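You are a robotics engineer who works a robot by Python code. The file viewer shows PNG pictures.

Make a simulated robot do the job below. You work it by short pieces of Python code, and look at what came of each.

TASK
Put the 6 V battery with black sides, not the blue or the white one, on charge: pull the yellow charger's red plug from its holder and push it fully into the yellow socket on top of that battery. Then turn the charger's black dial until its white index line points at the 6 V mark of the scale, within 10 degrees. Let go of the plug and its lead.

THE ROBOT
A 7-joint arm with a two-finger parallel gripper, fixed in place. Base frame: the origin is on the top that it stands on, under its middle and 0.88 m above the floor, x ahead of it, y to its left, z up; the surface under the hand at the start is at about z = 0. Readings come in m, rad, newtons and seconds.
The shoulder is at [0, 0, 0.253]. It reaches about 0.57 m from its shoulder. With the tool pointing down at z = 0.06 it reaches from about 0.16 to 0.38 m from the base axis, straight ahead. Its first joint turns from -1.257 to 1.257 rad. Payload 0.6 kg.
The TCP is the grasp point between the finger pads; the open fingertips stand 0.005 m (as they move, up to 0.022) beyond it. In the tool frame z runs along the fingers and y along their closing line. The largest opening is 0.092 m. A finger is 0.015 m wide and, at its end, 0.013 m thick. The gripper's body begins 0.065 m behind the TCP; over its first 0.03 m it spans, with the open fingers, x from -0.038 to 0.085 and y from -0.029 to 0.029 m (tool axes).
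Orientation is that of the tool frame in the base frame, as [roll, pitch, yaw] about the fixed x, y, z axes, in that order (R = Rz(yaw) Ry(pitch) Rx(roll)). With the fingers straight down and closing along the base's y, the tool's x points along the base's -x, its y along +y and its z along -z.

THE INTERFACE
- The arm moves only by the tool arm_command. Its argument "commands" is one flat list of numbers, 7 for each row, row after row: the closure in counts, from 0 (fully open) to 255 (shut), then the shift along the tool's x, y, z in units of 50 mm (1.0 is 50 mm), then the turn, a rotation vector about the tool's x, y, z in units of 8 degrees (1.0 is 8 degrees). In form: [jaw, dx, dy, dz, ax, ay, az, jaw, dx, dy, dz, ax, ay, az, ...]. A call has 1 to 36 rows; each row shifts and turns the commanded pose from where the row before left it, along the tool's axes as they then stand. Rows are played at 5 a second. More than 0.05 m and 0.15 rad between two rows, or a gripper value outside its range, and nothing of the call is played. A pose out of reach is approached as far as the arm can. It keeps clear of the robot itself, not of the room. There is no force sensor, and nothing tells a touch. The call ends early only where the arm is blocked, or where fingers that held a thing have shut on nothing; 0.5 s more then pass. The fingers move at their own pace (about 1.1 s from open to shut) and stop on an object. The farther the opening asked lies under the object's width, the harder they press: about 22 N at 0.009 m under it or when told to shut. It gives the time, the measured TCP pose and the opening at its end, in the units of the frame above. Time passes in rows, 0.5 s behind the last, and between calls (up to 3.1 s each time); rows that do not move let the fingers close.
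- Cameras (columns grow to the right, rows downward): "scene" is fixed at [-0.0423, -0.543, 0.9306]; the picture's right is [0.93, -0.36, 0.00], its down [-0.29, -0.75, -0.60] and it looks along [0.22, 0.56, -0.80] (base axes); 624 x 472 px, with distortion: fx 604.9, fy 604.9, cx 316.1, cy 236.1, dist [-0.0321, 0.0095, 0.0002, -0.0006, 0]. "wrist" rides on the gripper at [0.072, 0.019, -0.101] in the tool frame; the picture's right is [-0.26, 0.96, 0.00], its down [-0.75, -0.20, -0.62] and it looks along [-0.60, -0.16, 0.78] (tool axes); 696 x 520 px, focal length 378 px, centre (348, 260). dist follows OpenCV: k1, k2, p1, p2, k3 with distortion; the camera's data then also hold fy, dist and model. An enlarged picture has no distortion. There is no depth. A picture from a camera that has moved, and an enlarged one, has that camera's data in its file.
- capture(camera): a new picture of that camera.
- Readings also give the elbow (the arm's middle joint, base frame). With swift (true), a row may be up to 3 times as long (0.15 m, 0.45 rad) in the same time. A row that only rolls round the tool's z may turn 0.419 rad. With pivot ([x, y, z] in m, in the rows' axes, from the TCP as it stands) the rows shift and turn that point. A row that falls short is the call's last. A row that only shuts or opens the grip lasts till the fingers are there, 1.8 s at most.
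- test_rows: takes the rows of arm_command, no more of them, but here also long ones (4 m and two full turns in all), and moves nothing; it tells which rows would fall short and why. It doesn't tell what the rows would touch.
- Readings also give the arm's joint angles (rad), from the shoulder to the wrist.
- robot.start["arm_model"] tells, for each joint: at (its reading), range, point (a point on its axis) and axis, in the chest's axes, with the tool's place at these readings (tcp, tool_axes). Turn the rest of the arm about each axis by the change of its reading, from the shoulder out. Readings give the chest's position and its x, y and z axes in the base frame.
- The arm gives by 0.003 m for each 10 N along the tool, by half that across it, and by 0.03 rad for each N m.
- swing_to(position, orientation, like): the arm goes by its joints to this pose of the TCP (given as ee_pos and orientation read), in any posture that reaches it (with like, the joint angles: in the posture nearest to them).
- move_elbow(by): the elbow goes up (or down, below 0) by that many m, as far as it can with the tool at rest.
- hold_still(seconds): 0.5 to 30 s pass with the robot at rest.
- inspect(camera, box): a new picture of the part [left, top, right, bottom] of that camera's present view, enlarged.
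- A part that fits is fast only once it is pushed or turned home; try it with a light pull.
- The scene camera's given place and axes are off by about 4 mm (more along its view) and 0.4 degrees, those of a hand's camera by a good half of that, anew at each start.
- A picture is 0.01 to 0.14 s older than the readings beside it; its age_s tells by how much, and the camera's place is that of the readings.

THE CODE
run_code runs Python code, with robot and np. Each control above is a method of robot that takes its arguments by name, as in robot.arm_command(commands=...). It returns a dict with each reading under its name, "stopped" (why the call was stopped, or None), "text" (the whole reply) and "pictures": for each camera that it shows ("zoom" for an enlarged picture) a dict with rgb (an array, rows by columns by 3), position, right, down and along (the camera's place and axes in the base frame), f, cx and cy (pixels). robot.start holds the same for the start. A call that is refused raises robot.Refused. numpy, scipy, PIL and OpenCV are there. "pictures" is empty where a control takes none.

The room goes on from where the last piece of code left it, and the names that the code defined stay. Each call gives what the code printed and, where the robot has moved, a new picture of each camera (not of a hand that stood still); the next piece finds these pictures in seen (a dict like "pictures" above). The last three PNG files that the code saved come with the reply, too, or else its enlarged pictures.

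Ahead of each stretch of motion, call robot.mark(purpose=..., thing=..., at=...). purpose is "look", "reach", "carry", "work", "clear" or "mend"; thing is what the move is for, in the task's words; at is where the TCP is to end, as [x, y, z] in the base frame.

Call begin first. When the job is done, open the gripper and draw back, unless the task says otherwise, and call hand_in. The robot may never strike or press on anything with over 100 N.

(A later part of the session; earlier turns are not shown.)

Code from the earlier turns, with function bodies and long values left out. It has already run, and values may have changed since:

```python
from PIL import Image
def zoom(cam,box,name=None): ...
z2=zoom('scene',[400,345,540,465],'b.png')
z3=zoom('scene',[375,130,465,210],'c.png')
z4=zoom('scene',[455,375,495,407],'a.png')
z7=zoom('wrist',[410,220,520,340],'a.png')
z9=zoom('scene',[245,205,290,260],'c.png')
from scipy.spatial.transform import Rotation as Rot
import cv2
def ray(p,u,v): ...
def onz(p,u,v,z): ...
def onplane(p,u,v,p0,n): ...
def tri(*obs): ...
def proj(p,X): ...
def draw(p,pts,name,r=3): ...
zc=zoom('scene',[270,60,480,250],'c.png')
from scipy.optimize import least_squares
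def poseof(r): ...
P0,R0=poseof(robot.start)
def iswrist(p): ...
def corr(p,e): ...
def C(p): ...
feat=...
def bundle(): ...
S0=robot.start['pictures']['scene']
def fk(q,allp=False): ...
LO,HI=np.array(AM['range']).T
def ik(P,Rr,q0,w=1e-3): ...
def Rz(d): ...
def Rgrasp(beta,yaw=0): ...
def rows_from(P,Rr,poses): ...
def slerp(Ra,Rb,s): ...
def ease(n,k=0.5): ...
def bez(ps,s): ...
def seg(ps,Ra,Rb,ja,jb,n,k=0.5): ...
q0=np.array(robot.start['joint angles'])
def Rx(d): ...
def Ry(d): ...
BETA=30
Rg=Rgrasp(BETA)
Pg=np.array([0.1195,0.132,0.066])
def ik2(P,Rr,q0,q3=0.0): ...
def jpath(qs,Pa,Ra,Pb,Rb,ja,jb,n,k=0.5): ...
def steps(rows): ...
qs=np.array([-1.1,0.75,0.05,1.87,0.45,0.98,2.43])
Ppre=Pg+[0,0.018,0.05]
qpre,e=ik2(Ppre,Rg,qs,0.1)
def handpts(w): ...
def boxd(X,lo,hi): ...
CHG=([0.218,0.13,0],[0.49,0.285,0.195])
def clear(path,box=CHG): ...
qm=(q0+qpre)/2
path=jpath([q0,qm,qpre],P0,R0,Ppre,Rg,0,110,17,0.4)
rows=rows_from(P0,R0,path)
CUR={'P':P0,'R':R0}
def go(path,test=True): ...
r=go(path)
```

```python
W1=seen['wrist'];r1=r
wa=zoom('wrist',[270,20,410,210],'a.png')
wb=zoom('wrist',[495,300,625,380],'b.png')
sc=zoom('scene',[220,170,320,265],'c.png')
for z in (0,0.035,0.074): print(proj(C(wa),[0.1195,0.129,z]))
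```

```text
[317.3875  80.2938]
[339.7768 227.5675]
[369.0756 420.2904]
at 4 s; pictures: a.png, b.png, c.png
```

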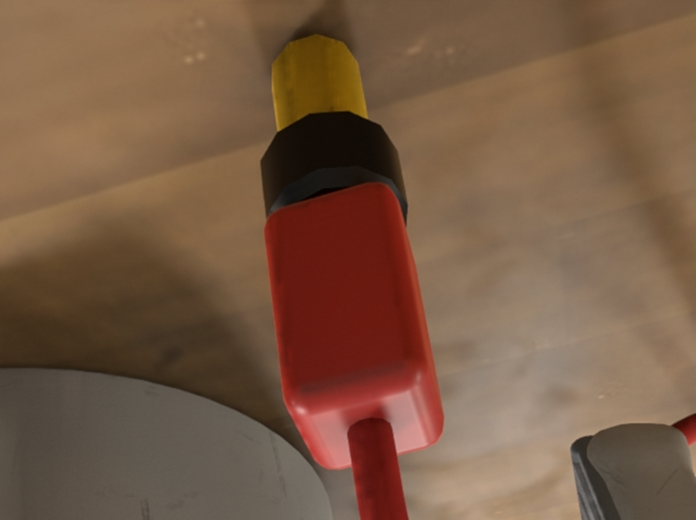

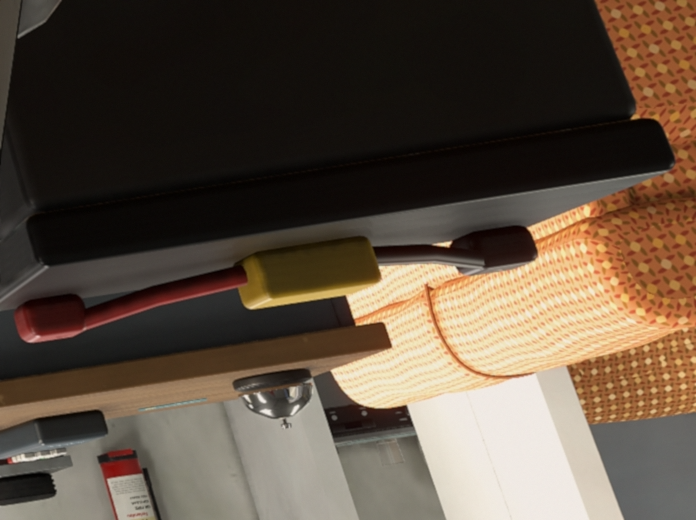

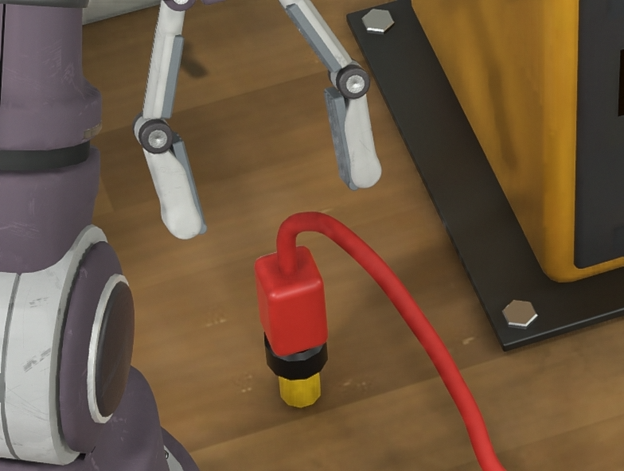

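```python
feat['plugtop']=([(wa,370,427),(z9,292,167)],None)
feat['plugbase']=([(wa,316,72),(z9,313,378)],0)
feat['S1'][0].append((wb,268,297));feat['S2'][0].append((wb,378,277))
pts=bundle()
cs=np.array([(288,250),(288,230),(297,221),(315,221),(340,234),(370,262),(400,300),(430,345),(455,390),(475,440)],float)
cs=np.concatenate([np.linspace(a,b,20) for a,b in zip(cs[:-1],cs[1:])])
for uv in [(352,205),(362,240),(383,272),(405,296),(425,280),(436,250)]:
    c=[tri((C(W1),*uv),(C(sc),*x)) for x in cs];print(uv,min(c,key=lambda a:a[1][0]))
for uv in [(292,412),(424,376),(446,435),(322,472)]: print(onz(C(wa),*uv,pts['plugtop'][2]-0.001))
print('body bottom',onplane(C(wa),325,194,[0,0.139,0],[0,1,0]))
print('tips',tri((C(W1),276,231),(C(sc),204,226)),tri((C(W1),424,197),(C(sc),347,181)))
```

```text
cost 6.584829967050931 n 98 E {'s': array([-0.0007, -0.0012,  0.0008,  0.0107,  0.0029,  0.0017]), 'w': array([-0.0022, -0.0022,  0.0019,  0.0029,  0.0012, -0.0004])} zt -0.00033089221731024787 max 1.5283191846138626
K1 [ 0.291  -0.1186 -0.0003] [0.0012 0.0014 0.0009]
K2 [ 0.395  -0.1651 -0.0003] [0.0015 0.0015 0.0009]
K3 [ 0.4445 -0.0864 -0.0003] [0.0014 0.0014 0.0009]
K4 [ 0.5781 -0.0888 -0.0003] [0.002  0.0018 0.0009]
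K5 [ 0.2819  0.0914 -0.0003] [0.0009 0.001  0.0009]
pl [ 0.3035 -0.0096 -0.0003] [0.0011 0.0012 0.0009]
bolt [0.2102 0.1305 0.0075] [0.0008 0.0009 0.0021]
L1 [0.3806 0.1309 0.1417] [0.0014 0.001  0.0016]
L2 [0.4677 0.1305 0.1425] [0.0016 0.0012 0.0015]
L3 [0.3808 0.1307 0.0558] [0.0013 0.0011 0.0019]
white [0.4133 0.1031 0.1053] [0.0014 0.0011 0.0016]
S1 [ 0.283  -0.2875  0.1188] [0.0013 0.0017 0.0008]
S2 [ 0.3094 -0.2899  0.1184] [0.0014 0.0017 0.0009]
S3 [ 0.3084 -0.3073  0.1184] [0.0015 0.0017 0.001 ]
S4 [ 0.2818 -0.3059  0.1184] [0.0014 0.0017 0.0009]
plugtop [0.1197 0.1296 0.0756] [0.0007 0.0009 0.0008]
plugbase [ 0.1199  0.1304 -0.0004] [0.0007 0.0007 0.0009]
(352, 205) (array([0.1197, 0.1281, 0.0889]), [0.0004, 0.0004])
(362, 240) (array([0.1208, 0.1253, 0.1039]), [0.0, 0.0])
(383, 272) (array([0.1261, 0.1165, 0.1158]), [0.0, 0.0])
(405, 296) (array([0.1323, 0.1014, 0.1233]), [0.0, 0.0])
(425, 280) (array([0.1424, 0.0851, 0.1129]), [0.0, 0.0])
(436, 250) (array([0.1517, 0.0705, 0.0933]), [0.0, 0.0])
[0.1095 0.1367 0.0746]
[0.1298 0.1372 0.0746]
[0.1304 0.121  0.0746]
[0.1092 0.1191 0.0746]
body bottom [0.1197 0.139  0.0374]
tips (array([0.0922, 0.1412, 0.1   ]), [0.0013, 0.0013]) (array([0.1476, 0.1418, 0.1004]), [0.0005, 0.0005])
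at 4 s; pictures: none, as the robot has not moved
```

```python
rc=robot.capture(camera='wrist');print({k:v for k,v in rc.items() if k not in('pictures',)})
Pg=np.array([0.1194,0.132,0.0655])
path=seg([CUR['P'],Pg],Rg,Rg,110,135,6,0.7)
robot.mark(purpose='reach',thing="yellow charger's red plug",at=Pg.tolist())
r=go(path)
p,_=poseof(r)
if abs(p[0]-0.1198)<0.0015 and np.linalg.norm(p-Pg)<0.003:
    r=go([(Pg,Rg,255)],test=False)
wg=zoom('wrist',[240,60,460,300],'a.png')
sg=zoom('scene',[220,170,320,265],'b.png')
```

```text
{'stopped': None, 'text': 'taken', 'taken': ''}
time: 6.0
ee_pos: [0.1202, 0.1328, 0.0658]
orientation: [-3.141, 0.518, 1.567]
grip_width: 0.0424
joint angles: [-0.935, 0.77, 0.325, 1.888, 0.67, 0.913, 2.344]
elbow: [0.0832, 0.1214, 0.3728]
joints allow a turn about the tool's z of: [0.698, -5.411]
chest position: [-0.0002, -0.0007, 0.2536]
chest axes: [[1.0, 0.0, 0.0], [0.0, 1.0, 0.0], [0.0, 0.0, 1.0]]
err [0.0008 0.0008 0.0003] [ 0.3208  0.0288 -0.2344] stopped None
time: 7.0
ee_pos: [0.1203, 0.1329, 0.0658]
orientation: [-3.141, 0.518, 1.567]
grip_width: 0.0221
joint angles: [-0.935, 0.77, 0.325, 1.888, 0.67, 0.913, 2.344]
elbow: [0.0832, 0.1214, 0.3728]
joints allow a turn about the tool's z of: [0.698, -5.411]
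chest position: [-0.0002, -0.0007, 0.2536]
chest axes: [[1.0, 0.0, 0.0], [0.0, 1.0, 0.0], [0.0, 0.0, 1.0]]
err [0.0009 0.0009 0.0003] [ 0.3208  0.0288 -0.2344] stopped None
at 7 s; pictures: scene, wrist, a.png, b.png
```

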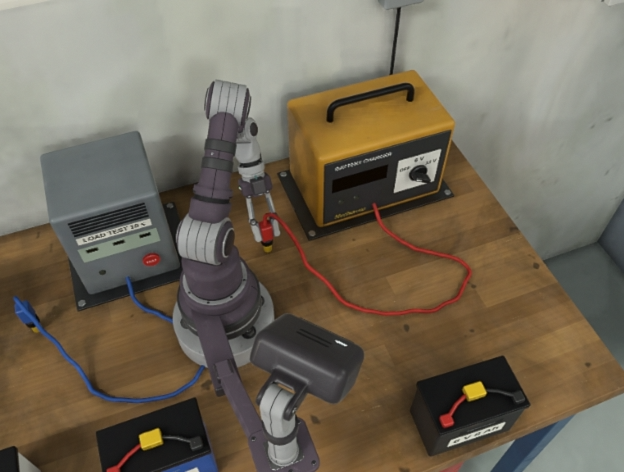

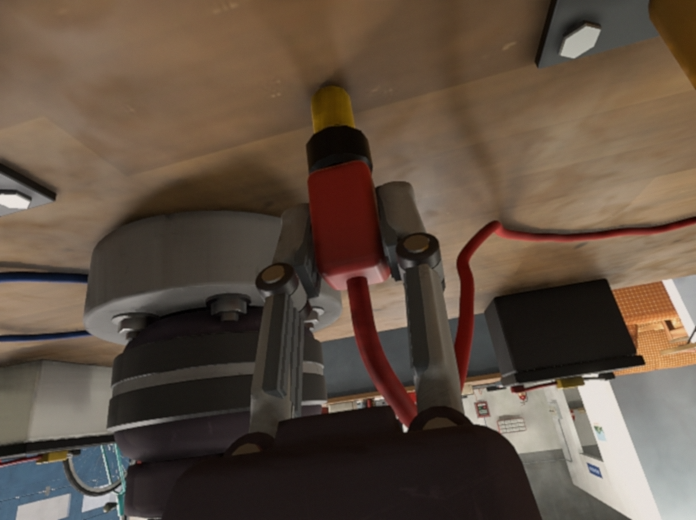

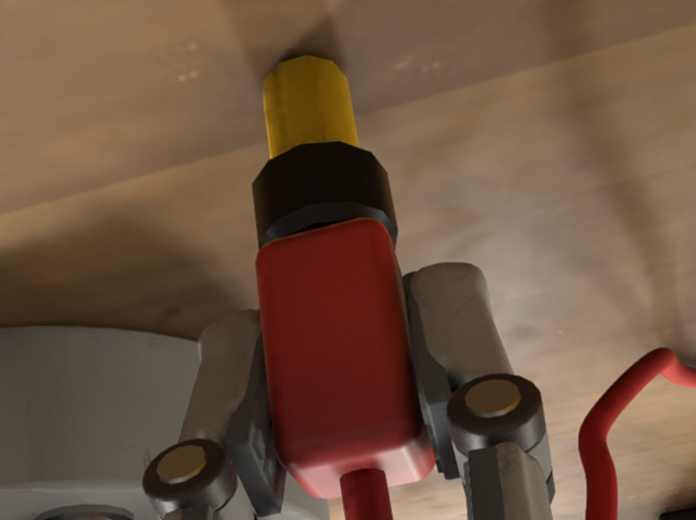

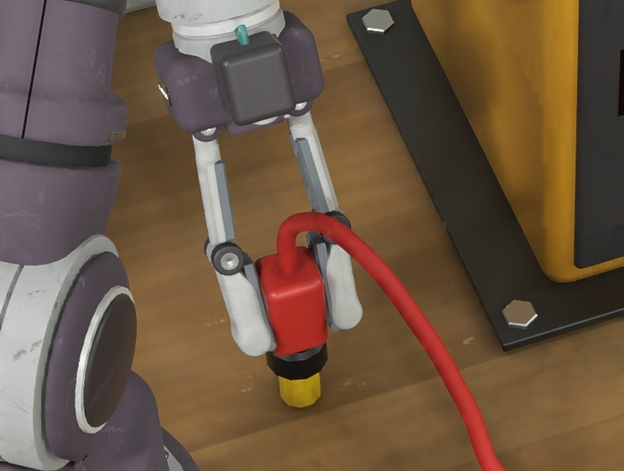

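```python
rg=r
Pl=Pg+[0,0,0.05]
robot.mark(purpose='work',thing="pull red plug from its holder",at=Pl.tolist())
r=go(seg([Pg,Pg+[0,0,0.012],Pl],Rg,Rg,255,255,8,0.6))
wl=zoom('wrist',[240,60,460,300],'a.png')
sl=zoom('scene',[220,170,320,265],'b.png');rl=r
```

```text
time: 9.2
ee_pos: [0.1183, 0.1332, 0.1168]
orientation: [-3.138, 0.522, 1.57]
grip_width: 0.0221
joint angles: [-0.972, 0.581, 0.298, 1.878, 0.749, 1.108, 2.225]
elbow: [0.0635, 0.104, 0.3984]
joints allow a turn about the tool's z of: [0.873, -5.236]
chest position: [-0.0002, -0.0007, 0.2536]
chest axes: [[1.0, 0.0, 0.0], [0.0, 1.0, 0.0], [0.0, 0.0, 1.0]]
err [-0.0011  0.0012  0.0013] [ 0.0917  0.1783 -0.1484] stopped None
at 9 s; pictures: scene, wrist, a.png, b.png
```

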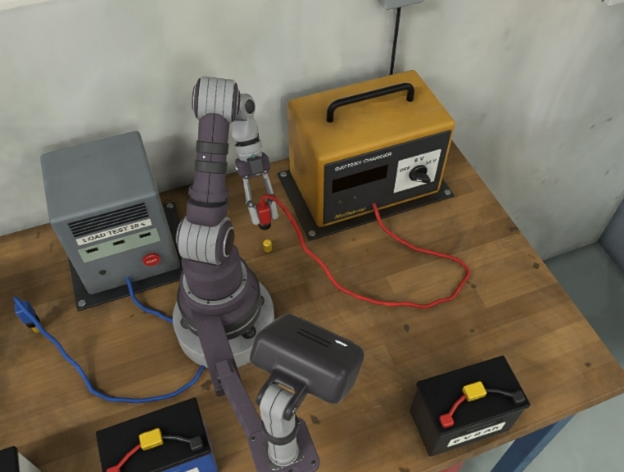

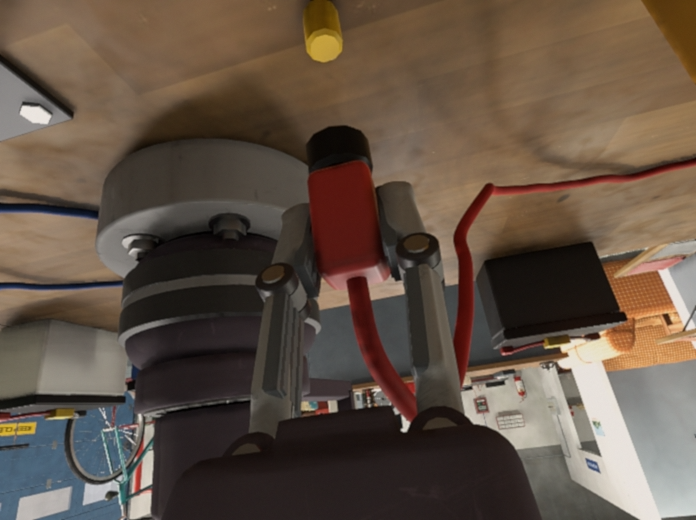

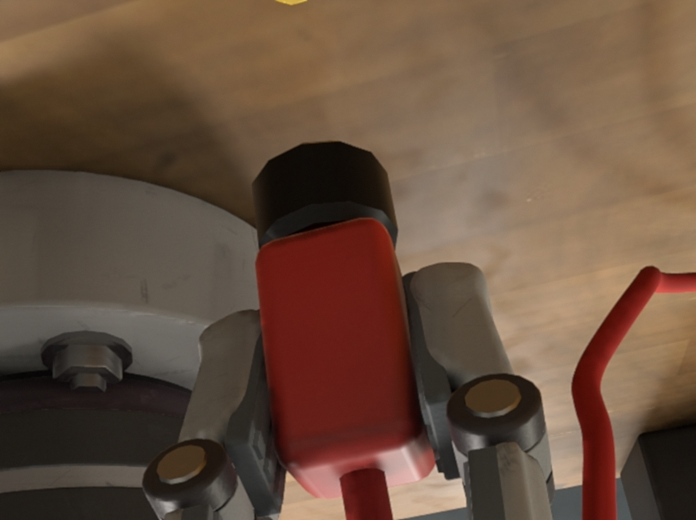

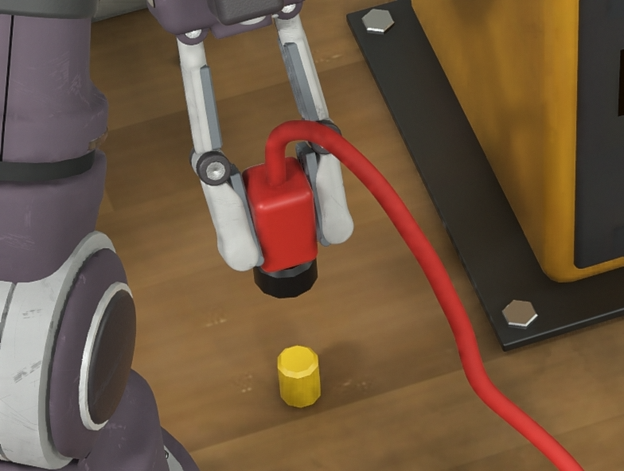

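```python
wp=zoom('wrist',[270,0,380,82],'a.png')
wb2=zoom('wrist',[490,300,620,380],'b.png')
sp=zoom('scene',[245,225,290,260],'c.png')
```

```text
at 9 s; pictures: a.png, b.png, c.png
```

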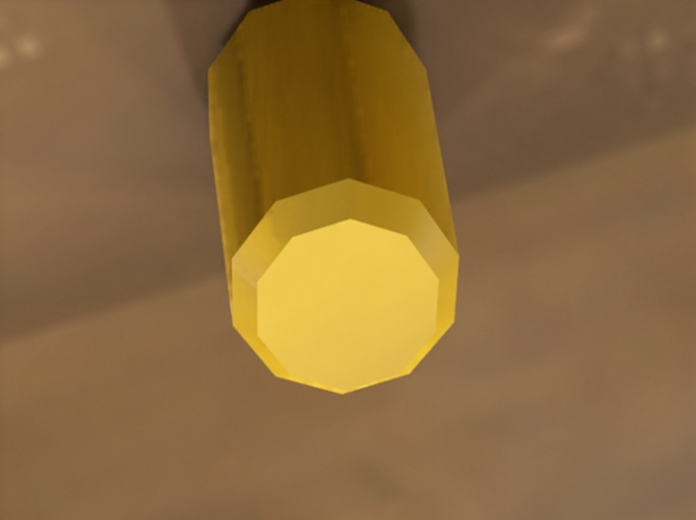

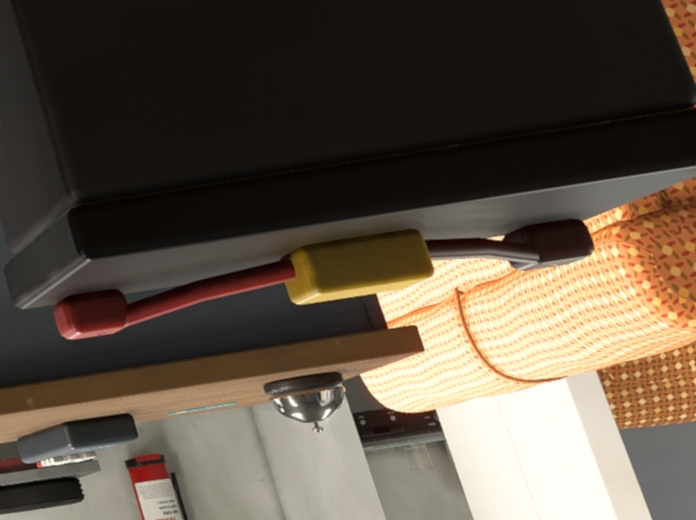

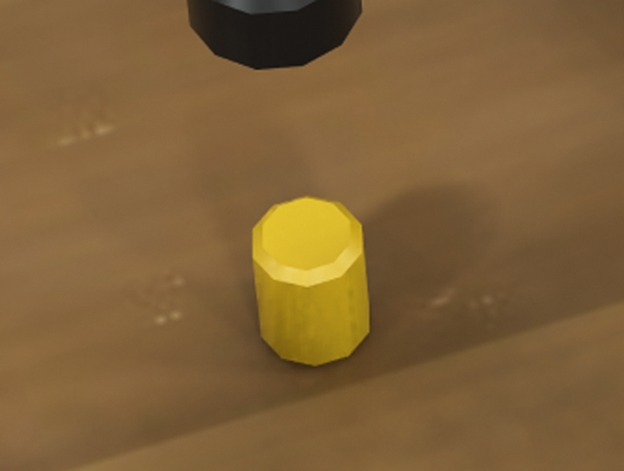

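```python
feat['posttop']=([(wp,347,306),(sp,307.5,233)],None)
feat['bolt'][0].append((sl,520,313))
feat['S1'][0].append((wb2,318,293));feat['S2'][0].append((wb2,431,273))
pts=bundle()
pt=pts['posttop']
print('post radius',np.linalg.norm(onz(C(wp),232,260,pt[2]-0.0015)-onz(C(wp),455,322,pt[2]-0.0015))/2)
Pm,Rm=poseof(rg);Pn,Rn=poseof(rl)
def ring(c,r,n=24): return [np.array(c)+[r*np.cos(a),r*np.sin(a),0] for a in np.arange(n)*2*np.pi/n]
# fit the nose's lower rim: vertices seen from wrist (+y side) and scene (-y side)
ow=[(252,186),(269,159),(302,143),(340,141),(371,152),(388,175)]
os_=[(191,32),(214,57),(256,69),(304,66),(344,47),(362,18)]
def f(x):
    return [np.linalg.norm(onz(C(p),u,v,x[2])[:2]-x[:2])-x[3] for p,o in ((wl,ow),(sp,os_)) for u,v in o]
s=least_squares(f,[0.118,0.13,0.075,0.011]);print(s.x,s.fun)
tipT=Rn.T@(s.x[:3]-Pn);print('rim in tool',tipT,'at grasp',Pm+Rm@tipT)
print(wl['position'],Pn+Rn@[0.072,0.019,-0.101],wg['position'],Pm+Rm@[0.072,0.019,-0.101])
print('top',tri((C(wl),363,478),(C(sl),277,180)))
```

```text
cost 9.325099967892125 n 108 E {'s': array([-0.0007, -0.001 ,  0.0004,  0.0109,  0.003 ,  0.0011]), 'w': array([-0.0022, -0.0022,  0.0022,  0.0025,  0.0014, -0.0003])} zt -0.0003415959202035514 max 1.5526720799219378
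K1 [ 0.2913 -0.1186 -0.0003] [0.0012 0.0014 0.0009]
K2 [ 0.3953 -0.1651 -0.0003] [0.0014 0.0015 0.0009]
K3 [ 0.4448 -0.0864 -0.0003] [0.0014 0.0014 0.0009]
K4 [ 0.5785 -0.0888 -0.0004] [0.002  0.0018 0.0009]
K5 [ 0.2821  0.0914 -0.0003] [0.0009 0.001  0.0009]
pl [ 0.3038 -0.0096 -0.0003] [0.0011 0.0012 0.0009]
bolt [0.2106 0.1306 0.007 ] [0.0007 0.0009 0.0019]
L1 [0.3807 0.1308 0.1418] [0.0013 0.001  0.0015]
L2 [0.4678 0.1304 0.1426] [0.0016 0.0012 0.0015]
L3 [0.381  0.1306 0.0559] [0.0013 0.0011 0.0018]
white [0.4134 0.1031 0.1054] [0.0014 0.0011 0.0016]
S1 [ 0.2834 -0.2876  0.1186] [0.0013 0.0017 0.0008]
S2 [ 0.3098 -0.29    0.1181] [0.0013 0.0017 0.0008]
S3 [ 0.3087 -0.3074  0.1182] [0.0014 0.0017 0.001 ]
S4 [ 0.2821 -0.306   0.1182] [0.0014 0.0017 0.0009]
plugtop [0.1198 0.1294 0.0756] [0.0007 0.0009 0.0008]
plugbase [ 0.1199  0.1301 -0.0004] [0.0007 0.0007 0.0009]
posttop [0.1204 0.1306 0.0202] [0.0006 0.0007 0.001 ]
post radius 0.008047984292340533
[0.1193 0.1305 0.0727 0.0121] [-0.0003  0.      0.0001 -0.     -0.0001 -0.      0.0002  0.0003 -0.0003
 -0.0002  0.0003 -0.    ]
rim in tool [0.0197 0.0011 0.0395] at grasp [0.1214 0.1304 0.0217]
[0.1402 0.2454 0.1686] [0.1378 0.2459 0.1684] [0.1409 0.2456 0.1192] [0.1398 0.2454 0.1179]
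top (array([0.1194, 0.1301, 0.1259]), [0.0, 0.0])
at 9 s; pictures: none, as the robot has not moved
```

```python
W0=robot.start['pictures']['wrist']
def camT(p):
    B=np.array([p['right'],p['down'],p['along']]).T;U,_,Vt=np.linalg.svd(B);return np.array(p['position']),U@Vt
c0,B0=camT(W0);Bt=R0.T@B0;ct=R0.T@(c0-P0);print(ct)
def toolof(p):
    c,B=camT(p);Rr=B@Bt.T;return c-Rr@ct,Rr
for p in (W1,wa,wg,wl,wp): print(toolof(p)[0],np.degrees(Rot.from_matrix(toolof(p)[1]@Rg.T).as_rotvec()))
Pn,Rn=toolof(wl);tipT=Rn.T@(s.x[:3]-Pn);print('tipT',tipT, 'at grasp',toolof(wg)[0]+toolof(wg)[1]@tipT)
for uv in [(215,325),(225,375),(283,455),(280,400),(305,360)]: print(uv,onplane(C(S0),*uv,[0,0,0],[1,0,0]))
for uv in [(285,315),(363,350),(335,402),(252,355)]: print(uv,onz(C(S0),*uv,0.45))
SC=np.mean([pts[k] for k in('S1','S2','S3','S4')],axis=0);print(SC)
Rs=Rgrasp(BETA,-4.5)
Pseat=SC-Rs@tipT;Pab=Pseat+[0,0,0.018];print(Pseat)
path=seg([CUR['P'],[0.17,0.07,0.15],[0.26,-0.12,0.205],Pab+[-0.004,0.02,0.018],Pab],Rg,Rs,255,255,22,0.7)
q=np.array(rl['joint angles'])
for p,r_,j in path:
    q,e=ik2(p,r_,q,0.1);print(p,p+r_@tipT,q,round(e,4),fk(q,True)[2][3])
rows=rows_from(CUR['P'],CUR['R'],path+[(Pseat-[0,0,0.015],Rs,255)]);print(steps(rows),robot.test_rows(commands=rows)['text'])
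```

```text
[ 0.0696  0.0207 -0.1014]
[0.1196 0.1514 0.1177] [-0.0557  0.3344 -0.0933]
[0.1196 0.1514 0.1177] [-0.0557  0.3344 -0.0933]
[0.1201 0.1348 0.0658] [0.2354 0.1715 0.0749]
[0.1191 0.1345 0.1157] [-0.0016  0.3427 -0.0056]
[0.1191 0.1345 0.1157] [-0.0016  0.3427 -0.0056]
tipT [0.0181 0.0004 0.0392] at grasp [0.1204 0.1311 0.0228]
(215, 325) [ 0.      0.4055 -0.6773]
(225, 375) [ 0.      0.7369 -1.7055]
(283, 455) [ 0.     -0.3379  0.2834]
(280, 400) [ 0.     -0.3541  0.4686]
(305, 360) [ 0.     -0.4182  0.663 ]
(285, 315) [ 0.0325 -0.2715  0.45  ]
(363, 350) [ 0.0847 -0.3294  0.45  ]
(335, 402) [ 0.0437 -0.3646  0.45  ]
(252, 355) [-0.0076 -0.2989  0.45  ]
[ 0.296  -0.2978  0.1182]
[ 0.2959 -0.2938  0.1612]
[0.1231 0.1273 0.118 ] [0.1235 0.1234 0.0751] [-1.0812  0.5386  0.1     1.9143  0.5805  1.1182  2.2804] 0.0 [0.0529 0.1041 0.4046]
[0.1286 0.1198 0.1217] [0.1291 0.1159 0.0788] [-1.0501  0.5136  0.1     1.9359  0.6003  1.111   2.2367] 0.0 [0.0542 0.0991 0.4075]
[0.1361 0.1089 0.1266] [0.1365 0.1049 0.0837] [-1.0052  0.4797  0.1     1.9653  0.6268  1.0993  2.1753] 0.0 [0.0558 0.0921 0.4112]
[0.1454 0.0941 0.1326] [0.1458 0.0902 0.0897] [-0.9439  0.4379  0.1     2.0004  0.6603  1.0821  2.0932] 0.0 [0.0574 0.0831 0.4156]
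[0.1564 0.0752 0.1395] [0.1568 0.0713 0.0965] [-0.8632  0.3912  0.1     2.0366  0.7007  1.0584  1.9876] 0.0 [0.0589 0.0723 0.4201]
[0.1689 0.0522 0.147 ] [0.1692 0.0483 0.1041] [-0.7602  0.3445  0.1     2.0665  0.7459  1.0271  1.8569] 0.0 [0.0603 0.0604 0.4243]
[0.1825 0.0253 0.1549] [0.1828 0.0214 0.1119] [-0.6338  0.3047  0.1     2.0809  0.7915  0.9878  1.7028] 0.0 [0.0619 0.0483 0.4275]
[ 0.1968 -0.0049  0.1627] [ 0.1971 -0.0088  0.1197] [-0.486   0.2797  0.1     2.0705  0.8309  0.9422  1.5315] 0.0 [0.0644 0.0366 0.4294]
[ 0.2113 -0.0375  0.1701] [ 0.2116 -0.0415  0.1271] [-0.3246  0.2764  0.1     2.0282  0.8585  0.8949  1.353 ] 0.0 [0.0689 0.0256 0.4297]
[ 0.2255 -0.0717  0.1766] [ 0.2258 -0.0756  0.1337] [-0.1618  0.2989  0.1     1.9513  0.8737  0.8533  1.1776] 0.0 [0.0761 0.0147 0.428 ]
[ 0.2389 -0.1061  0.1821] [ 0.2392 -0.11    0.1391] [-0.0106  0.3471  0.1     1.8413  0.8815  0.8244  1.0123] 0.0 [0.0857 0.0032 0.424 ]
[ 0.2512 -0.1396  0.1863] [ 0.2514 -0.1435  0.1433] [0.1199 0.4176 0.1    1.7027 0.8896 0.8119 0.8592] 0.0 [ 0.0972 -0.0094  0.4176]
[ 0.262  -0.1711  0.1891] [ 0.2622 -0.1751  0.1461] [0.2259 0.5056 0.1    1.5404 0.9057 0.8157 0.7162] 0.0 [ 0.1094 -0.0228  0.4084]
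[ 0.2711 -0.1997  0.1905] [ 0.2713 -0.2037  0.1476] [0.3072 0.6071 0.0998 1.3577 0.9362 0.834  0.5781] 0.0 [ 0.1216 -0.0362  0.3962]
[ 0.2785 -0.2247  0.1907] [ 0.2787 -0.2286  0.1478] [0.3659 0.7214 0.1    1.1517 0.9901 0.8646 0.434 ] 0.0 [ 0.1338 -0.0488  0.3808]
[ 0.2843 -0.2455  0.1899] [ 0.2845 -0.2494  0.147 ] [0.4018 0.8611 0.1    0.8929 1.0937 0.9096 0.2516] 0.0 [ 0.147  -0.06    0.3598]
[ 0.2886 -0.262   0.1884] [ 0.2888 -0.266   0.1454] [ 0.3907  1.0178 -0.0283  0.6111  1.1217  1.0471  0.1256] 0.0 [ 0.1602 -0.0667  0.3336]
[ 0.2916 -0.2745  0.1864] [ 0.2918 -0.2784  0.1434] [ 0.397   1.0596 -0.171   0.569   0.9193  1.1503  0.2641] 0.0 [ 0.1614 -0.0718  0.3266]
[ 0.2936 -0.2832  0.1842] [ 0.2938 -0.2871  0.1413] [ 0.4144  1.0989 -0.2501  0.5175  0.775   1.2108  0.3681] 0.0 [ 0.1618 -0.0773  0.3199]
[ 0.2949 -0.2888  0.1822] [ 0.295  -0.2928  0.1393] [ 0.4316  1.129  -0.2945  0.4748  0.6764  1.2466  0.4429] 0.0 [ 0.1617 -0.0817  0.3147]
[ 0.2955 -0.2921  0.1805] [ 0.2957 -0.2961  0.1375] [ 0.4439  1.1491 -0.3179  0.4462  0.6162  1.2661  0.4906] 0.0 [ 0.1615 -0.0846  0.3112]
[ 0.2959 -0.2938  0.1792] [ 0.296  -0.2978  0.1362] [ 0.4508  1.1604 -0.3286  0.4309  0.5852  1.2749  0.5162] 0.0 [ 0.1613 -0.0862  0.3092]
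(23, np.float64(0.0375), np.float64(0.005)) every row is in reach
at 9 s; pictures: scene, wrist
```

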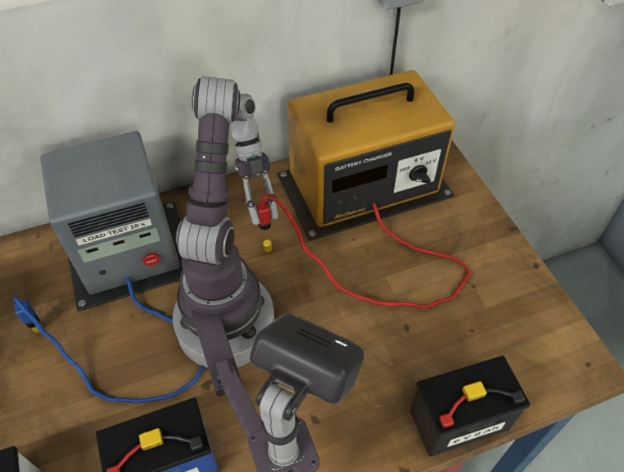

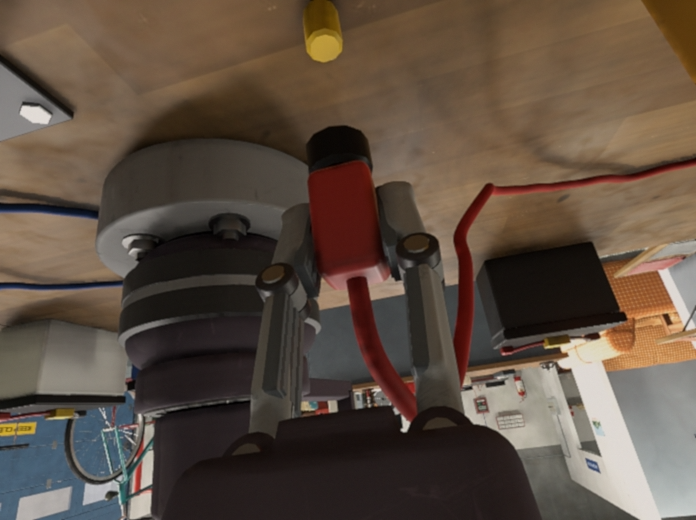

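```python
CHG=([0.22,0.128,0],[0.49,0.285,0.205])
tipT=np.array([0.0185,0.0005,0.0405])
Rs=Rgrasp(BETA,0)
Pseat=SC-Rs@tipT;Pab=Pseat+[0,0,0.016];print(Pseat)
path=seg([CUR['P'],[0.135,0.02,0.15],[0.18,-0.13,0.215],Pab+[-0.02,0.025,0.02],Pab],Rg,Rs,255,255,22,0.6)
print(clear(path))
print(np.array([np.linalg.norm((p+handpts(0.022)@r_.T)[:,:2],axis=1).min() for p,r_,j in path]))
print(np.array([p for p,_,_ in path]))
rows=rows_from(CUR['P'],CUR['R'],path+[(Pseat-[0,0,0.015],Rs,255)]);print(steps(rows),robot.test_rows(commands=rows)['text'])
```

```text
[ 0.2955 -0.2935  0.1626]
[0.0622 0.06   0.057  0.0529 0.0476 0.041  0.0347 0.0473 0.0717 0.0992
 0.1282 0.1562 0.1825 0.2064 0.2275 0.2454 0.26   0.2714 0.2799 0.2857
 0.2895 0.2916]
[0.1433 0.1354 0.1272 0.1195 0.1121 0.1099 0.1143 0.1238 0.1358 0.1483
 0.1611 0.1753 0.1931 0.2127 0.2322 0.2504 0.2662 0.2792 0.2893 0.2965
 0.3014 0.3044]
[[ 0.1208  0.1221  0.1186]
 [ 0.123   0.1089  0.1229]
 [ 0.126   0.0924  0.1283]
 [ 0.1301  0.0728  0.1348]
 [ 0.1354  0.0504  0.1422]
 [ 0.142   0.0253  0.1502]
 [ 0.1501 -0.0019  0.1584]
 [ 0.1597 -0.0307  0.1665]
 [ 0.1707 -0.0606  0.1741]
 [ 0.1829 -0.091   0.1807]
 [ 0.1961 -0.121   0.1861]
 [ 0.2098 -0.15    0.1902]
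 [ 0.2236 -0.1772  0.1927]
 [ 0.2371 -0.2022  0.1937]
 [ 0.2498 -0.2243  0.1935]
 [ 0.2613 -0.2432  0.1922]
 [ 0.2712 -0.2589  0.1902]
 [ 0.2794 -0.2712  0.1877]
 [ 0.2857 -0.2804  0.185 ]
 [ 0.2904 -0.2868  0.1825]
 [ 0.2936 -0.291   0.1803]
 [ 0.2955 -0.2935  0.1786]]
(23, np.float64(0.0334), np.float64(0.0)) every row is in reach
at 9 s; pictures: scene, wrist
```

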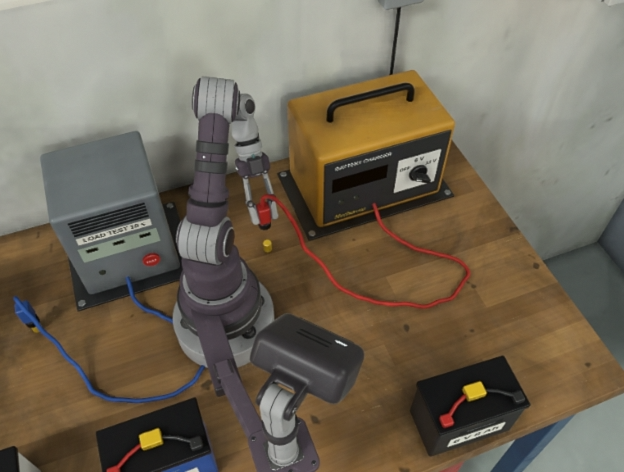

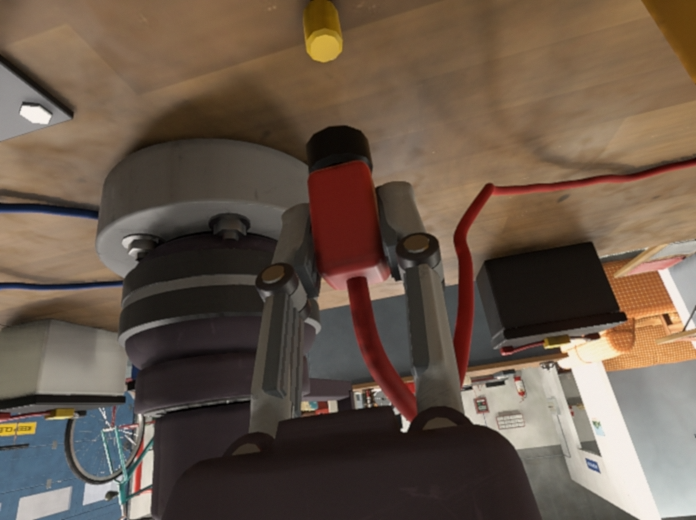

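```python
Rs=Rgrasp(BETA,-3)
Pseat=SC-Rs@tipT;Pab=Pseat+[0,0,0.016]
path=seg([CUR['P'],[0.138,0.02,0.15],[0.19,-0.13,0.215],Pab+[-0.02,0.025,0.02],Pab],Rg,Rs,255,255,22,0.6)
print(clear(path).min())
robot.mark(purpose='carry',thing="red plug to the yellow socket of the black 6 V battery",at=Pseat.tolist())
r=go(path)
wc=zoom('wrist',[240,40,440,220],'a.png')
sd=zoom('scene',[445,345,515,410],'b.png')
wc2=zoom('wrist',[240,60,460,300],'c.png')
print(toolof(wc)[0])
```

```text
0.02992363158886592
time: 14.2
ee_pos: [0.2945, -0.2928, 0.1783]
orientation: [-3.141, 0.519, 1.521]
grip_width: 0.0221
joint angles: [0.419, 1.018, -0.405, 0.719, 0.244, 1.152, 0.792]
elbow: [0.1536, -0.0778, 0.335]
joints allow a turn about the tool's z of: [2.618, -4.538]
chest position: [-0.0002, -0.0007, 0.2536]
chest axes: [[1.0, 0.0, 0.0], [0.0, 1.0, 0.0], [0.0, 0.0, 1.0]]
err [-0.0012  0.0007 -0.0003] [0.2647 0.016  0.13  ] stopped None
[ 0.2944 -0.2902  0.1779]
at 14 s; pictures: scene, wrist, a.png, b.png, c.png
```

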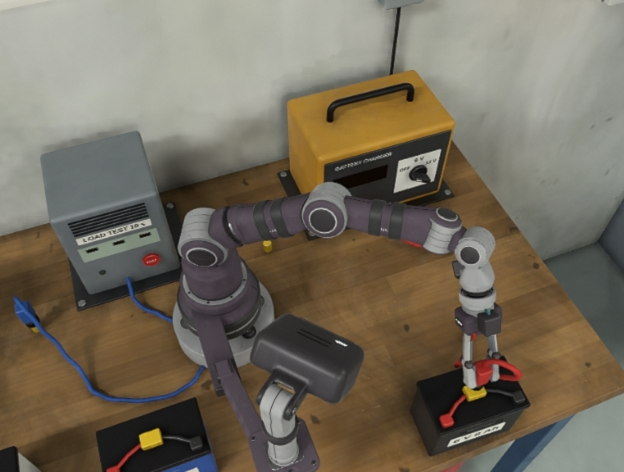

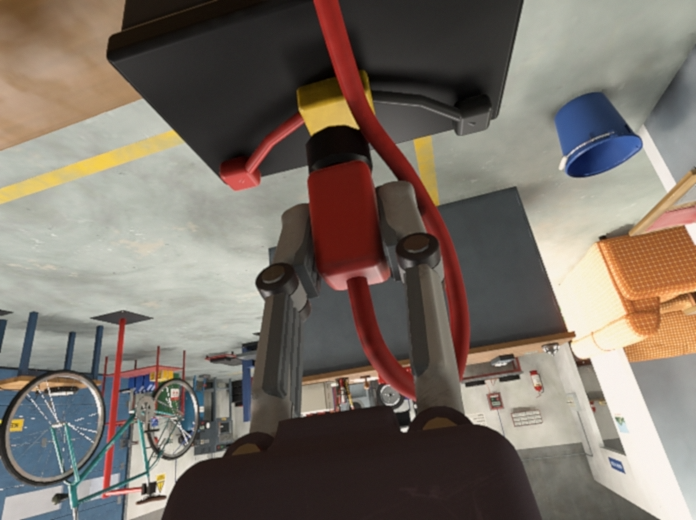

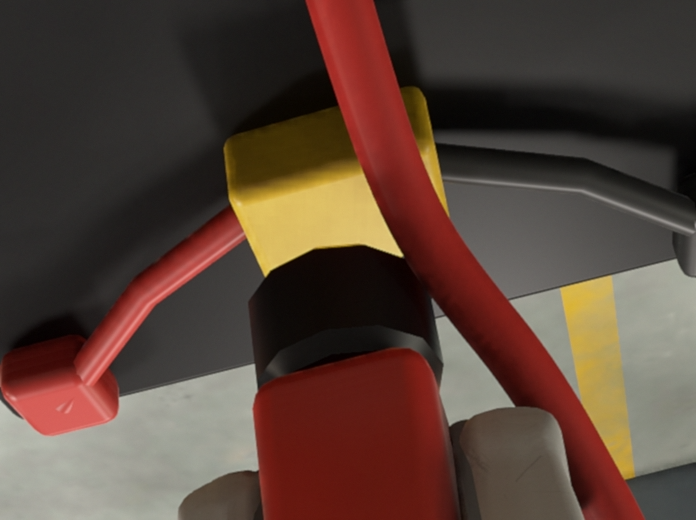

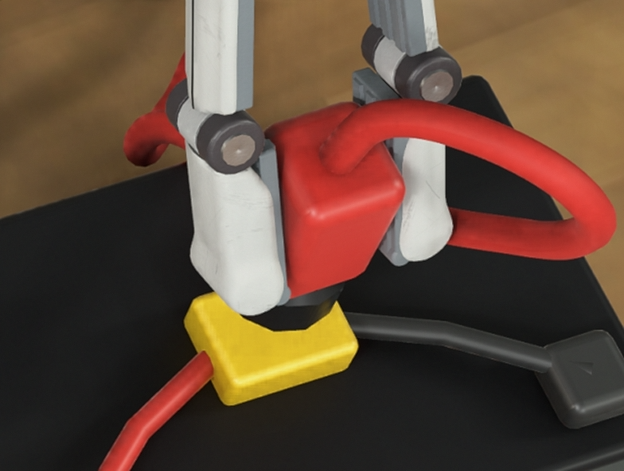

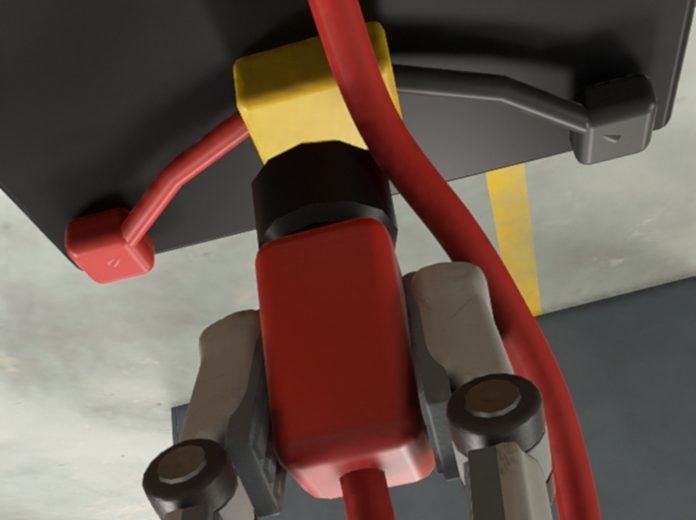

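```python
a,ea=tri((C(wc),233,197),(C(z4),146,169));b_,eb=tri((C(wc),433,144),(C(z4),391,97));print(a,ea,b_,eb)
print(tri((C(wc2),115,262),(C(z2),223,288)),tri((C(wc2),612,137),(C(z2),502,199)))
zt=(a[2]+b_[2])/2
cor=np.array([onz(C(z4),*uv,zt) for uv in [(146,169),(391,97),(476,258),(229,340)]]);print(cor,cor.mean(0))
Sc2=cor.mean(0)+((a+b_)/2-cor[:2].mean(0));print('socket',Sc2)
os2=[(244,321),(273,331),(306,329),(330,314)]
def f(x):
    return [np.linalg.norm(onz(C(p),u,v,x[2])[:2]-x[:2])-x[3] for p,o in ((wc2,ow),(sd,os2)) for u,v in o]+[x[3]-0.012]
s2=least_squares(f,[0.295,-0.296,0.135,0.012]);print('nose',s2.x,s2.fun)
print('plug top',tri((C(wc2),363,478),(C(sd),337,160)))
print('pred',poseof(r)[0]+poseof(r)[1]@tipT)
cs=np.array([(350,135),(400,115),(480,135),(560,175),(598,220),(570,242),(455,227),(135,150),(150,120),(185,70)],float)
cs=np.concatenate([np.linspace(a_,b__,40) for a_,b__ in zip(cs[:-1],cs[1:])])
W2=seen['wrist']
for uv in [(362,320),(385,375),(461,350),(455,275),(432,215),(400,165),(365,120),(345,70),(328,10)]:
    c=[tri((C(W2),*uv),(C(sd),*x)) for x in cs];e=np.array([k[1][0] for k in c])
    print(uv,[c[i][0] for i in range(1,len(c)-1) if e[i]<0.002 and e[i]<e[i-1] and e[i]<=e[i+1] and e[i]<=e[max(0,i-10):i+10].min()])
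```

```text
[ 0.2839 -0.2875  0.1172] [0.0001, 0.0001] [ 0.3107 -0.2896  0.1169] [0.0004, 0.0004]
(array([ 0.2398, -0.3207,  0.1159]), [0.0, 0.0]) (array([ 0.3505, -0.3279,  0.1157]), [0.0005, 0.0005])
[[ 0.2839 -0.2874  0.117 ]
 [ 0.3102 -0.2895  0.117 ]
 [ 0.3093 -0.307   0.117 ]
 [ 0.2827 -0.3057  0.117 ]] [ 0.2965 -0.2974  0.117 ]
socket [ 0.2968 -0.2975  0.117 ]
nose [ 0.2945 -0.2942  0.1347  0.012 ] [-0.0002  0.      0.0001 -0.0001 -0.0001  0.0001  0.0004 -0.0002 -0.0002
  0.0001  0.    ]
plug top (array([ 0.2942, -0.295 ,  0.1879]), [0.0002, 0.0002])
pred [ 0.2948 -0.2968  0.134 ]
(362, 320) [array([ 0.294 , -0.2958,  0.2008]), array([ 0.2911, -0.3087,  0.1977])]
(385, 375) [array([ 0.2973, -0.3027,  0.2177]), array([ 0.2938, -0.323 ,  0.2161])]
(461, 350) [array([ 0.3216, -0.3289,  0.2109])]
(455, 275) [array([ 0.3254, -0.3067,  0.1893]), array([ 0.3265, -0.3232,  0.1843])]
(432, 215) [array([ 0.3224, -0.2909,  0.1734]), array([ 0.3229, -0.3095,  0.1641])]
(400, 165) [array([ 0.3162, -0.2815,  0.1585]), array([ 0.3157, -0.2951,  0.1491])]
(365, 120) [array([ 0.3081, -0.2819,  0.1371])]
(345, 70) [array([ 0.3059, -0.2717,  0.1239])]
(328, 10) [array([ 0.3055, -0.2615,  0.1085])]
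at 14 s; pictures: none, as the robot has not moved
```

```python
d=Sc2-s2.x[:3];print(d)
Pc=CUR['P']+d+[0,0.0002,0]
Pp=Pc-[0,0,0.004]
path=seg([CUR['P'],Pc+[0,0,0.013],Pc+[0,0,0.007]],Rs,Rs,255,255,3,0)+seg([Pc+[0,0,0.007],Pp],Rs,Rs,255,255,5,0)
robot.mark(purpose='work',thing="push red plug into the yellow socket",at=Pp.tolist())
rab=r
r=go(path)
we=zoom('wrist',[240,40,440,220],'a.png')
se=zoom('scene',[445,345,515,410],'b.png')
print(toolof(we)[0]-toolof(wc)[0],poseof(r)[0]-poseof(rab)[0])
```

```text
[ 0.0023 -0.0032 -0.0177]
time: 16.0
ee_pos: [0.2971, -0.2966, 0.163]
orientation: [3.141, 0.526, 1.519]
grip_width: 0.0221
joint angles: [0.428, 1.059, -0.393, 0.714, 0.25, 1.112, 0.805]
elbow: [0.154, -0.0791, 0.3284]
joints allow a turn about the tool's z of: [2.618, -4.712]
chest position: [-0.0002, -0.0007, 0.2536]
chest axes: [[1.0, 0.0, 0.0001], [0.0, 1.0, -0.0002], [-0.0001, 0.0002, 1.0]]
err [-0.0009 -0.      0.0061] [-0.1389 -0.0222  0.0493] stopped None
[ 0.0038 -0.0034 -0.0141] [ 0.0026 -0.0038 -0.0153]
at 16 s; pictures: scene, wrist, a.png, b.png
```

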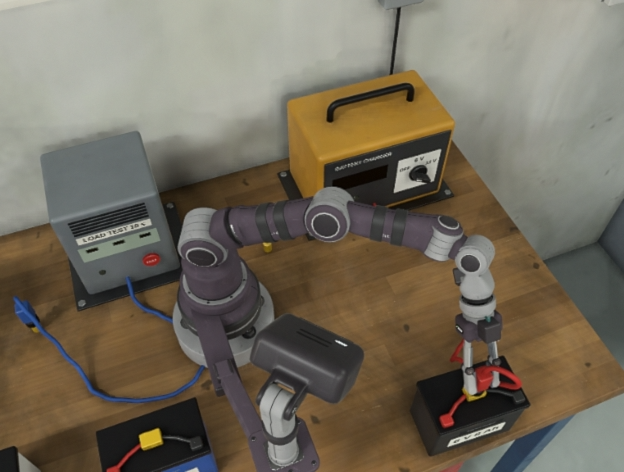

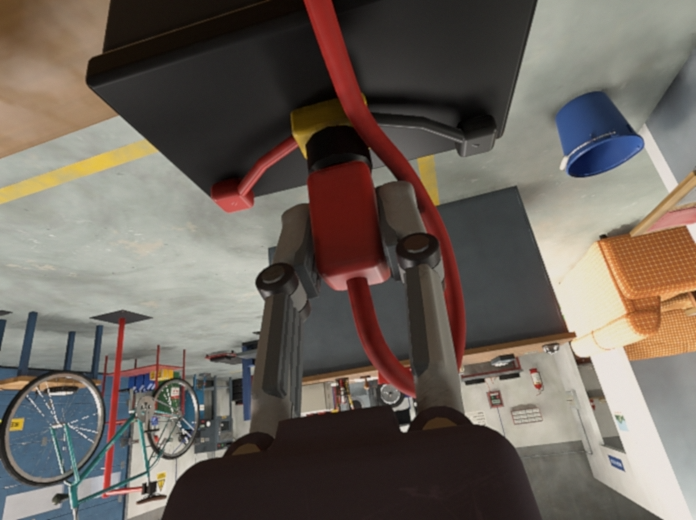

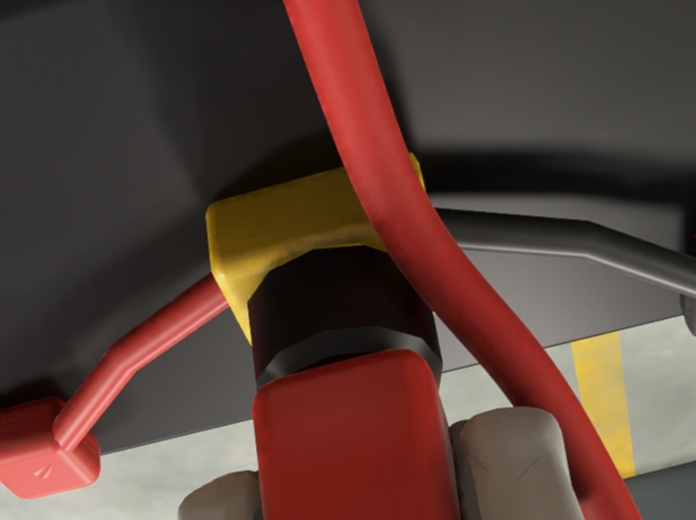

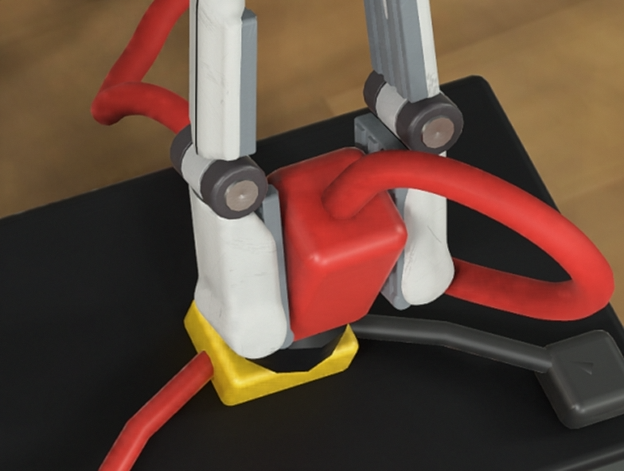

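```python
we2=zoom('wrist',[240,60,460,300])
se2=zoom('scene',[455,375,495,407],'a.png')
def yellowcorner(p):
    im=p['rgb'].astype(int);m=(im[...,0]>70)&(im[...,1]>55)&(im[...,2]<0.5*im[...,1])
    m[:,330:]=False;ys,xs=np.nonzero(m);x0=np.percentile(xs,0.3);sel=(xs>x0+20)&(xs<x0+60)
    return x0,np.mean([ys[xs==x].min() for x in np.unique(xs[sel])])
print(yellowcorner(wc),yellowcorner(we))
os3=[(277,372),(311,370),(334,354),(345,330)]
def f(x):
    return [np.linalg.norm(onz(C(p),u,v,x[2])[:2]-x[:2])-x[3] for p,o in ((we2,ow),(se,os3)) for u,v in o]+[x[3]-0.012]
s3=least_squares(f,[0.295,-0.296,0.12,0.012]);print('nose',s3.x,s3.fun)
print('S1',tri((C(we),217,268),(C(z4),146,169)),'was',a, 'top',tri((C(we2),363,478),(C(se),341,207)))
```

```text
(np.float64(224.0), np.float64(180.10256410256412)) (np.float64(206.0), np.float64(218.5897435897436))
nose [ 0.2981 -0.2979  0.1202  0.0118] [-0.0002 -0.0001 -0.0001 -0.0001  0.0001  0.0005  0.0005 -0.0001 -0.0005
 -0.0004 -0.0002]
S1 (array([ 0.2849, -0.2876,  0.1165]), [0.0009, 0.0009]) was [ 0.2839 -0.2875  0.1172] top (array([ 0.2972, -0.2989,  0.1733]), [0.0009, 0.0009])
at 16 s; pictures: a.png
```

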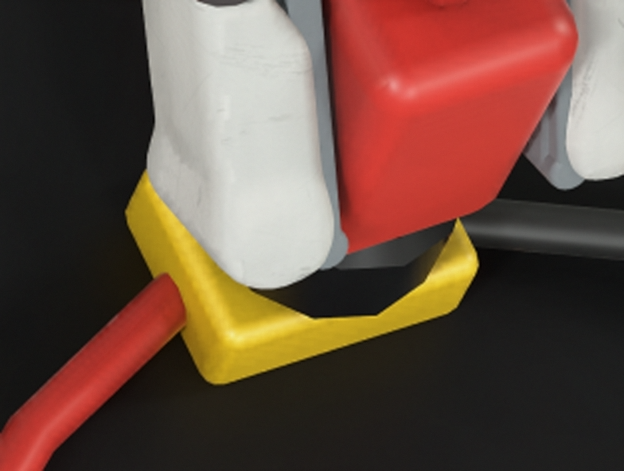

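```python
Pt=Pp+[0,0,0.0085]
robot.mark(purpose='work',thing="light pull on red plug to check that it holds",at=Pt.tolist())
rp=r
r=go(seg([Pp,Pt],Rs,Rs,255,255,3,0))
wf=zoom('wrist',[240,40,440,220],'a.png')
sf=zoom('scene',[455,375,495,407],'b.png')
print(yellowcorner(we),yellowcorner(wf),toolof(wf)[0]-toolof(we)[0])
```

```text
time: 16.8
ee_pos: [0.297, -0.2969, 0.1631]
orientation: [3.141, 0.522, 1.518]
grip_width: 0.0221
joint angles: [0.433, 1.061, -0.389, 0.705, 0.244, 1.119, 0.805]
elbow: [0.1555, -0.0828, 0.3286]
joints allow a turn about the tool's z of: [2.618, -4.538]
chest position: [-0.0002, -0.0007, 0.2536]
chest axes: [[1.0, 0.0, 0.0], [0.0, 1.0, 0.0], [0.0, 0.0, 1.0]]
err [-0.001  -0.0003 -0.0023] [ 0.0899 -0.0342 -0.0081] stopped None
(np.float64(206.0), np.float64(218.5897435897436)) (np.float64(207.0), np.float64(210.64102564102564)) [-0.0005 -0.0012 -0.0011]
at 17 s; pictures: scene, wrist, a.png, b.png
```

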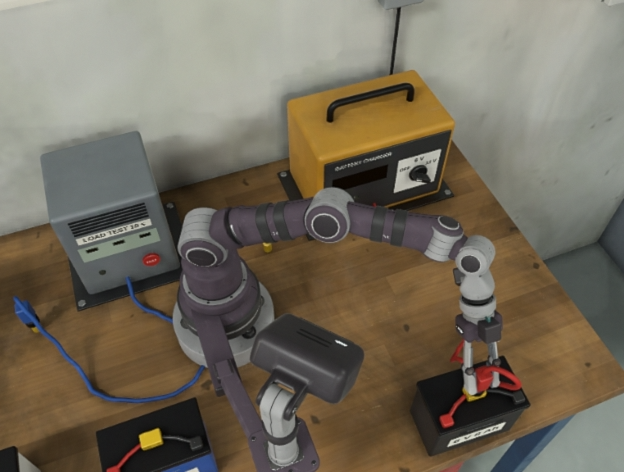

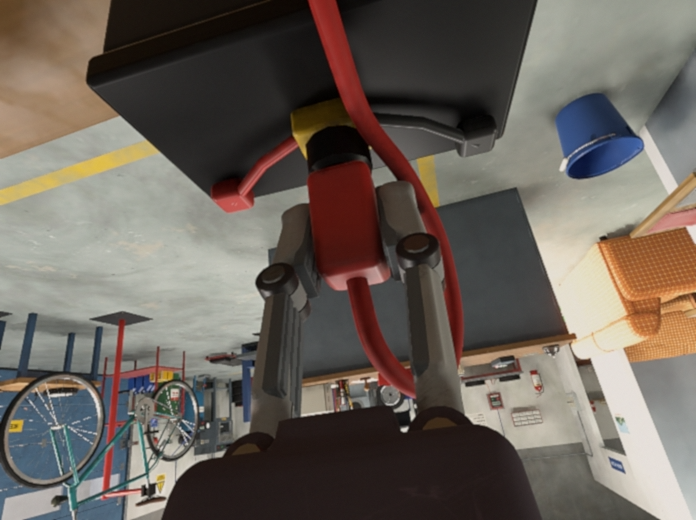

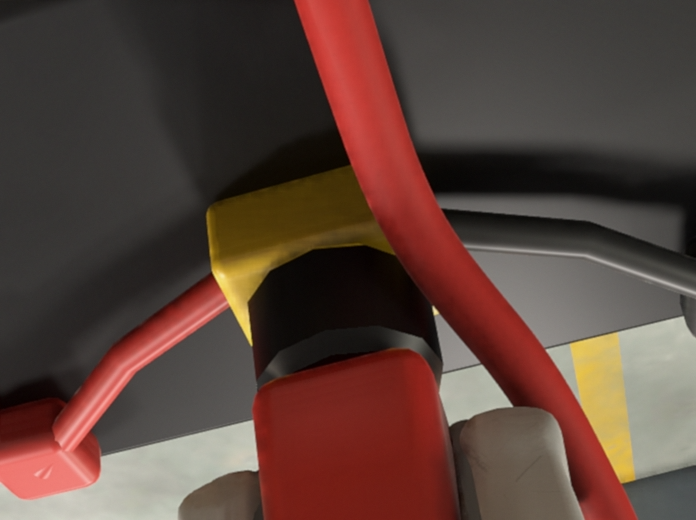

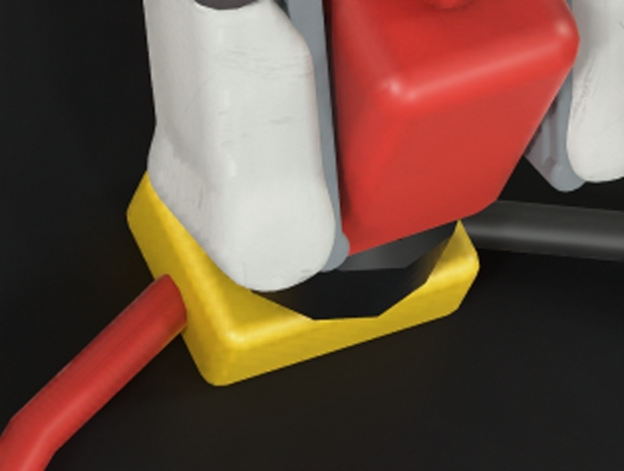

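```python
def rectify(p,y,c=(0.4243,0.0992),h=0.05,n=700):
    xs=np.linspace(c[0]-h,c[0]+h,n);zs=np.linspace(c[1]+h,c[1]-h,n);X,Z=np.meshgrid(xs,zs)
    q=C(p);D=np.stack([X,np.full_like(X,y),Z],-1)-q['position'];dd=D@q['along']
    u=(q['cx']+q['f']*(D@q['right'])/dd).astype(np.float32);v=(q['cy']+q['f']*(D@q['down'])/dd).astype(np.float32)
    im=cv2.remap(p['rgb'],u,v,cv2.INTER_CUBIC).copy();cv2.line(im,(n//2,0),(n//2,n),(0,255,0),1);cv2.line(im,(0,n//2),(n,n//2),(0,255,0),1)
    return im
def bright(im,g=0.55): return (255*(im/255.)**g).astype(np.uint8)
zd=zoom('scene',[400,158,440,190])
Image.fromarray(bright(rectify(z3,0.1306))).save('a.png')
Image.fromarray(np.hstack([bright(rectify(zd,0.1035,h=0.03,n=600)),bright(rectify(zd,0.1235,h=0.03,n=600))])).save('b.png')
Image.fromarray(bright(zd['rgb'],0.45)).save('c.png')
for uv in [(232,285),(305,275),(310,272),(328,270)]: print(onplane(C(z7),*uv,[0.4243,0,0.0992],C(z7)['along']*[1,0,1]))
```

```text
[0.4236 0.1033 0.0987]
[0.4244 0.1216 0.0993]
[0.424 0.123 0.099]
[0.4243 0.1274 0.0992]
at 17 s; pictures: a.png, b.png, c.png
```

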